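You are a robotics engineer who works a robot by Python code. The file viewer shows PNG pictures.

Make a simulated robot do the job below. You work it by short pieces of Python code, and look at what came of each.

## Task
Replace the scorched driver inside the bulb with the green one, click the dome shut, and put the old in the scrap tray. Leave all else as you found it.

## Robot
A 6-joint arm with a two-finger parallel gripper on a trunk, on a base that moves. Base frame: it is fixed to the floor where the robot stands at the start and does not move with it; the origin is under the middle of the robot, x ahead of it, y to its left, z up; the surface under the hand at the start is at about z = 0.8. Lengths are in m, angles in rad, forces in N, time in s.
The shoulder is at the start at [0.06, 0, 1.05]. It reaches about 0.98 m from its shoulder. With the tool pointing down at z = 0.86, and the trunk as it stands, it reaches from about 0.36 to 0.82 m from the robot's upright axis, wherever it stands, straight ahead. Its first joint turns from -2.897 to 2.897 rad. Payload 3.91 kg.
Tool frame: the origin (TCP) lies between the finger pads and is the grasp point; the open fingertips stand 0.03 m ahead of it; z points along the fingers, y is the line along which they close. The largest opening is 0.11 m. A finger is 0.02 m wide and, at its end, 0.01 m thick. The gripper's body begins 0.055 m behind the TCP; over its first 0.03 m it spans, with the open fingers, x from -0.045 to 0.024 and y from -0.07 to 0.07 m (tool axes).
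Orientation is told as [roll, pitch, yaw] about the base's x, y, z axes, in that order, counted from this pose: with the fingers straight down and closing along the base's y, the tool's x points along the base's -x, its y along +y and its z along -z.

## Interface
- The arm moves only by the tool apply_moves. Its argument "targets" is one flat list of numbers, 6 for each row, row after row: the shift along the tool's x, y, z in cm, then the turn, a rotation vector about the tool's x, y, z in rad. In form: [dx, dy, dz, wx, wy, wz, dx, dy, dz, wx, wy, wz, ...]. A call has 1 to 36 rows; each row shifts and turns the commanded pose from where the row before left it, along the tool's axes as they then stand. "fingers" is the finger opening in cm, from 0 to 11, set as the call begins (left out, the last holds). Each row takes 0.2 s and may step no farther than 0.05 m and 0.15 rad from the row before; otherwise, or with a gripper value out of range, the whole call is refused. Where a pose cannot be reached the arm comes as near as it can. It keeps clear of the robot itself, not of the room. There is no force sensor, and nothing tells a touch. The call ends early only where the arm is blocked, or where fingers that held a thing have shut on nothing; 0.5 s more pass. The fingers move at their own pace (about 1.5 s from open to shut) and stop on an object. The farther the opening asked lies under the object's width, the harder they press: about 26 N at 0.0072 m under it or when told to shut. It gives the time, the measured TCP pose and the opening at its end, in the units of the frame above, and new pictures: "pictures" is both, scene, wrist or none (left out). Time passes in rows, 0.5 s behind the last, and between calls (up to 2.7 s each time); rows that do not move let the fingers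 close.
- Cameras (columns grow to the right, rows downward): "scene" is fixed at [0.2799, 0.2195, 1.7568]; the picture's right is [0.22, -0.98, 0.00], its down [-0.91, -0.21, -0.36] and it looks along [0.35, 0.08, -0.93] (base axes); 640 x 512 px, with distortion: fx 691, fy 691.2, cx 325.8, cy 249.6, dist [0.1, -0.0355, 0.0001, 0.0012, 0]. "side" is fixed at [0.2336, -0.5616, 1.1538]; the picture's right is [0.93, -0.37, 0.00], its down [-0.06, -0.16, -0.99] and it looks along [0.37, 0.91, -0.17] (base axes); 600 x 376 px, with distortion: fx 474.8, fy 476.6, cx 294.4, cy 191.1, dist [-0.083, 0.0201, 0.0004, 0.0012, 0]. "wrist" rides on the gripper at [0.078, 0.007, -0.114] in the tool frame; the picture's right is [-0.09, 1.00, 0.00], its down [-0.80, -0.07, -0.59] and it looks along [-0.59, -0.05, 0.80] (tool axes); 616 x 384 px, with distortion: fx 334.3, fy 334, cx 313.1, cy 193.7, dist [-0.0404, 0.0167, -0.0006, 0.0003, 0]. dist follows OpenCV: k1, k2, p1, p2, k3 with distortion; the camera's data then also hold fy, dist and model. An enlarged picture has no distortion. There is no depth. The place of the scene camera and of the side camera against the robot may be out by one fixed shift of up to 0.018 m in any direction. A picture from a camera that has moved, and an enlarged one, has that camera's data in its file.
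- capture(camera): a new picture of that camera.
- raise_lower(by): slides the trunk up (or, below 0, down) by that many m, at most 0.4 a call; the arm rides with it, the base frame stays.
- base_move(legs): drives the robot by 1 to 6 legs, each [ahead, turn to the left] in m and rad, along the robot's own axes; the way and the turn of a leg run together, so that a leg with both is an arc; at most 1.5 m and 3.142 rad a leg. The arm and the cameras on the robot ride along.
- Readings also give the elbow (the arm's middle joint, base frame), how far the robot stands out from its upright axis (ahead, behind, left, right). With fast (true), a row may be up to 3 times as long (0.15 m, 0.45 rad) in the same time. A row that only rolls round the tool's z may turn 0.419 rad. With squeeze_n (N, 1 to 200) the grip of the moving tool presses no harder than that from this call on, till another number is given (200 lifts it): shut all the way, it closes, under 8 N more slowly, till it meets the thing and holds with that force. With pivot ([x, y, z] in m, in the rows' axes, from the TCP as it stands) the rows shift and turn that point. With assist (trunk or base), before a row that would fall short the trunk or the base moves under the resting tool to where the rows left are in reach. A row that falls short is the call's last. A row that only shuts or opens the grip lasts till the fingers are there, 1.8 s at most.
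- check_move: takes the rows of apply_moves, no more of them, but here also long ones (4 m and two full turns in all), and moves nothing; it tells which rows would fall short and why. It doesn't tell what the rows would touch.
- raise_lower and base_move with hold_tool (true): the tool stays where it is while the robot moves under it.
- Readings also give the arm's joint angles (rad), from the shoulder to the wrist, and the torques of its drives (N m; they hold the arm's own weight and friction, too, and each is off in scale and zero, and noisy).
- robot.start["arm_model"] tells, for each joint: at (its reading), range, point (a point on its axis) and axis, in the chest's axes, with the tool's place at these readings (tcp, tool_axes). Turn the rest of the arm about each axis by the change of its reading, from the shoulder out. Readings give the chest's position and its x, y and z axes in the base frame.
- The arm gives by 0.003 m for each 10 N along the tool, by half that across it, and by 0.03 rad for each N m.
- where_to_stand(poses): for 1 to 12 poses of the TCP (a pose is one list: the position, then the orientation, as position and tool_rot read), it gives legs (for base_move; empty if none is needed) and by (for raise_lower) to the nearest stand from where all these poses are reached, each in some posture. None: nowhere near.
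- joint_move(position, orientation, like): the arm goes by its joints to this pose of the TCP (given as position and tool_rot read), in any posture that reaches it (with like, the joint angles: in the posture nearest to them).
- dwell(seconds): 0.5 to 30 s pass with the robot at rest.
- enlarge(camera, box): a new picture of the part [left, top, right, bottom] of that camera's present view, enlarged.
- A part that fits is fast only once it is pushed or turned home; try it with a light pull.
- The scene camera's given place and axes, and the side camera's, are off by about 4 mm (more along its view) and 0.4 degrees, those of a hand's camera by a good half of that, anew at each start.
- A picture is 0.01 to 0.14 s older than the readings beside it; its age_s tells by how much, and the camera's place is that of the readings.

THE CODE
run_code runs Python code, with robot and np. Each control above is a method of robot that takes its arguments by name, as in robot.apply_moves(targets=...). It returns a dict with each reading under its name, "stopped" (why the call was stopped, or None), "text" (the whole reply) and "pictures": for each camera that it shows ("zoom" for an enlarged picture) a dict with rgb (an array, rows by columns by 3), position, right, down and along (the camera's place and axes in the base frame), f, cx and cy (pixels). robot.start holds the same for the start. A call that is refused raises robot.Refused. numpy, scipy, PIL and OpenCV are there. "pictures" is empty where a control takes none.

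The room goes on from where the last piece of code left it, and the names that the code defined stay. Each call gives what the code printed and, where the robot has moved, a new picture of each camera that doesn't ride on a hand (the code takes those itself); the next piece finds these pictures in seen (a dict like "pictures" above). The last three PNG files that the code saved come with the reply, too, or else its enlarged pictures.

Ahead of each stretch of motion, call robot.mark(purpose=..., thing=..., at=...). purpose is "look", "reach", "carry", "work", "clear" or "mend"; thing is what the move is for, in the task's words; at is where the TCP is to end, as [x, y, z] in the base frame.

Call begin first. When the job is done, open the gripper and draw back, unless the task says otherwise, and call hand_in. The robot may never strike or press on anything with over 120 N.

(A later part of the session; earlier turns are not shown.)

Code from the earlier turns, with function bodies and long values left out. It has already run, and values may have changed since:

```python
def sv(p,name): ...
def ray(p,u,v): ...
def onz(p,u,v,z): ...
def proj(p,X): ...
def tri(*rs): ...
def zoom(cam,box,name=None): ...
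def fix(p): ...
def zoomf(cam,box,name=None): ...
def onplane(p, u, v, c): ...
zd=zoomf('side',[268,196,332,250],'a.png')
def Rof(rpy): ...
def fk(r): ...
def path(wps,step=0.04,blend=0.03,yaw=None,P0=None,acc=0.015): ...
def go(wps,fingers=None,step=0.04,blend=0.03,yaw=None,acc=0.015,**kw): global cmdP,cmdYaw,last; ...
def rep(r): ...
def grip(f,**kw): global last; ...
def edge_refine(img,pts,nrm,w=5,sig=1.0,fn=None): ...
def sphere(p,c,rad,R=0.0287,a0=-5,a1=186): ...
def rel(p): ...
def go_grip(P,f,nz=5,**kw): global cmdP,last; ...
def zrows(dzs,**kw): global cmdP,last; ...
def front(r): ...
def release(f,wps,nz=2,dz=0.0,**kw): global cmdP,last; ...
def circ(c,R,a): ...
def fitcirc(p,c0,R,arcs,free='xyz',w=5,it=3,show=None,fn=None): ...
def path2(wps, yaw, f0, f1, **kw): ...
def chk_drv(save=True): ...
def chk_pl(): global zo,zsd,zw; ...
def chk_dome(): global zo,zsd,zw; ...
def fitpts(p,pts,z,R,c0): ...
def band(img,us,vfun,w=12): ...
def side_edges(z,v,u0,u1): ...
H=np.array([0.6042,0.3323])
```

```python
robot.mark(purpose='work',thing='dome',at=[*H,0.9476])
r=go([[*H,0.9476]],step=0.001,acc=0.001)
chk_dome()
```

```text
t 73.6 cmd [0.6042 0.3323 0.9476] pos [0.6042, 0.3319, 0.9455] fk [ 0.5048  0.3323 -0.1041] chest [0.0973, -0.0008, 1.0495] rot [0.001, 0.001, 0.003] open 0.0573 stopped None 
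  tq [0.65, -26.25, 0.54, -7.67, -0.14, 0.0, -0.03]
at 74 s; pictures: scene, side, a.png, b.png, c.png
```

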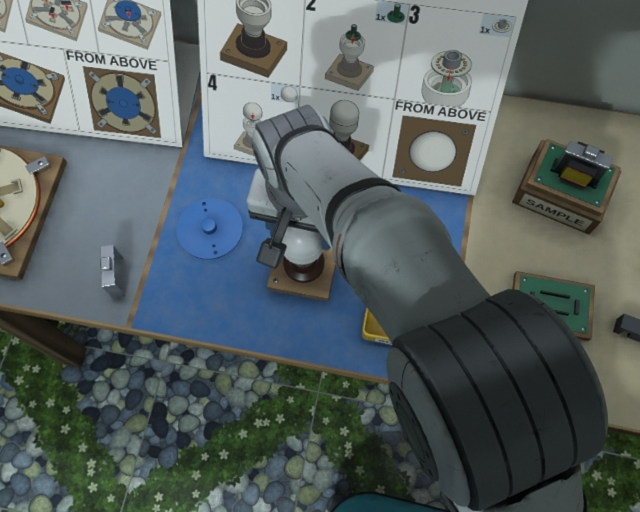

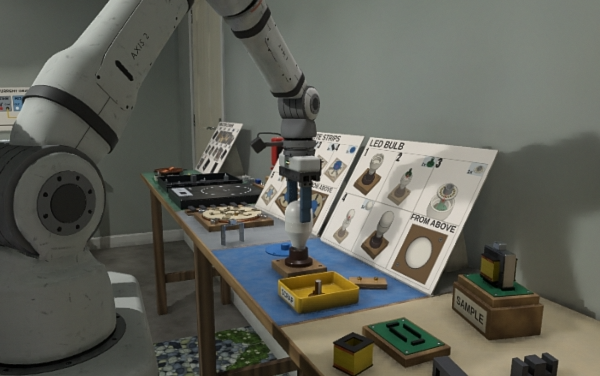

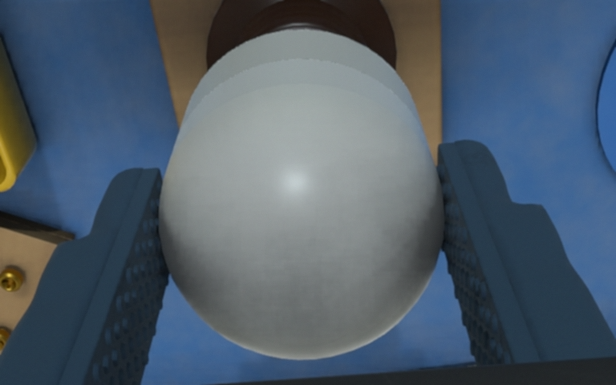

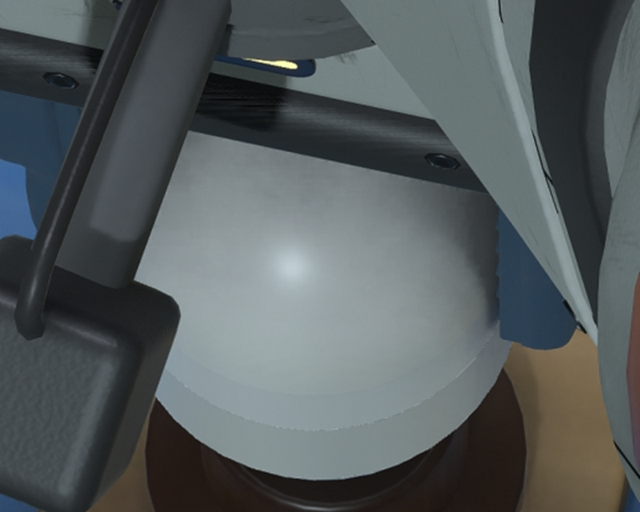

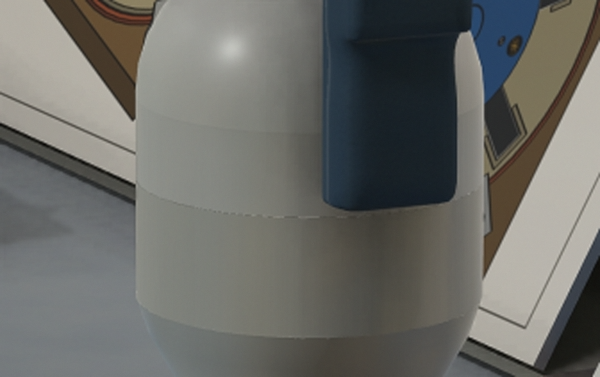

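```python
robot.mark(purpose='clear',thing='dome',at=[0.55,0.29,1.07])
r=release(9.0,[[*H,1.04],[0.55,0.29,1.07]],nz=3,dz=-0.002,acc=0.01,blend=0.035)
zf=zoomf('side',[268,196,332,250],'a.png')
zf2=zoomf('side',[215,205,415,330],'b.png')
w=robot.capture(camera='wrist')['pictures']['wrist']; sv(w,'c.png')
for z in (zd,zf):
    q,_=edge_refine(z['rgb'],np.array([[u,32.] for u in range(282,303,4)]),np.tile([0,1.],(6,1)),6); print('dome top row',np.median(q[:,1]))
```

```text
t 76.5 cmd [0.55 0.29 1.07] pos [0.5497, 0.2899, 1.069] fk [0.4509 0.2897 0.0188] chest [0.0971, -0.001, 1.0496] rot [0.003, -0.001, 0.003] open 0.0899 stopped None 
  tq [0.83, -16.97, 0.59, -7.02, 0.01, 0.06, -0.01]
dome top row 30.5
dome top row 30.5
at 76 s; pictures: scene, side, a.png, b.png, c.png
```

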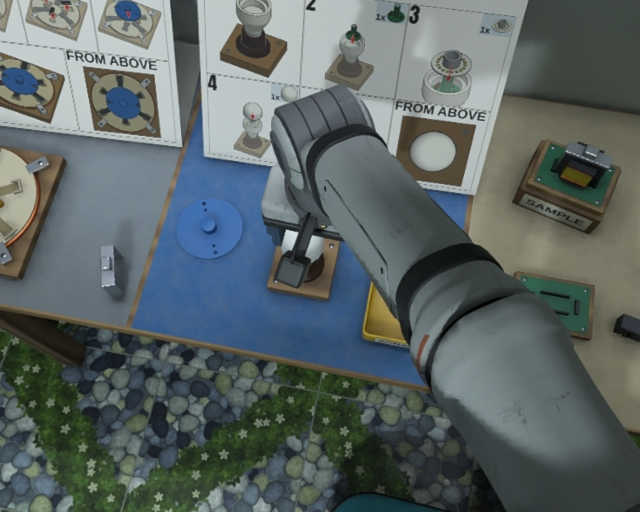

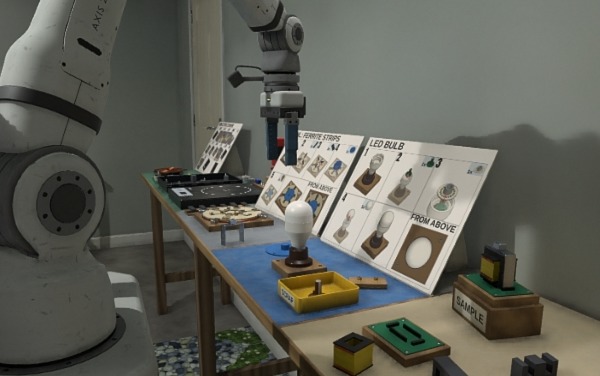

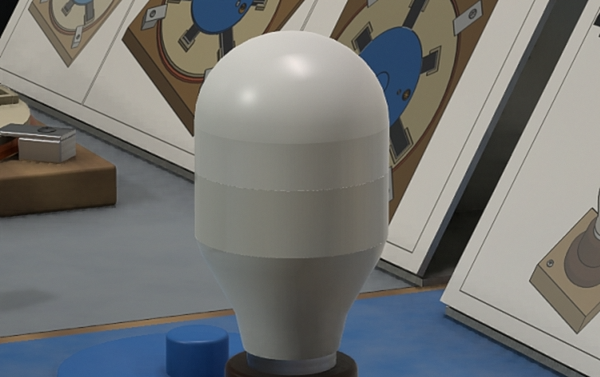

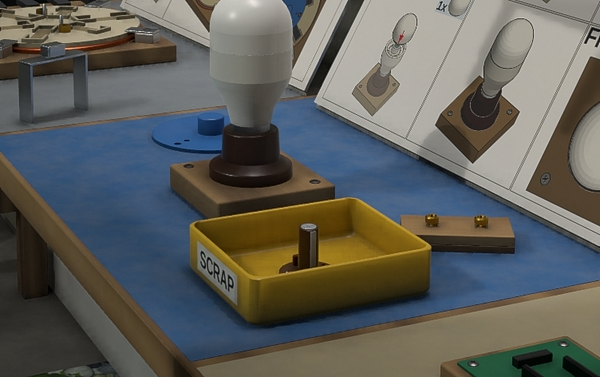

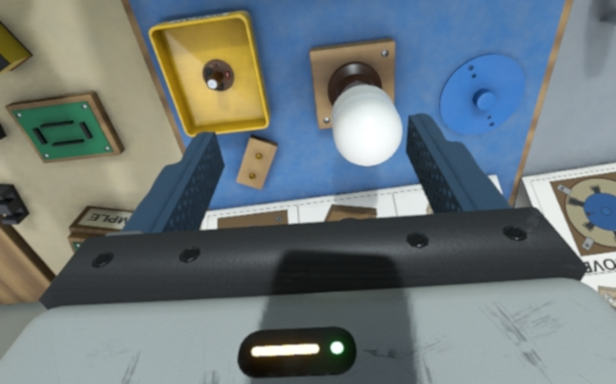

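Request:
hand_in()

```text
Handed in.
```

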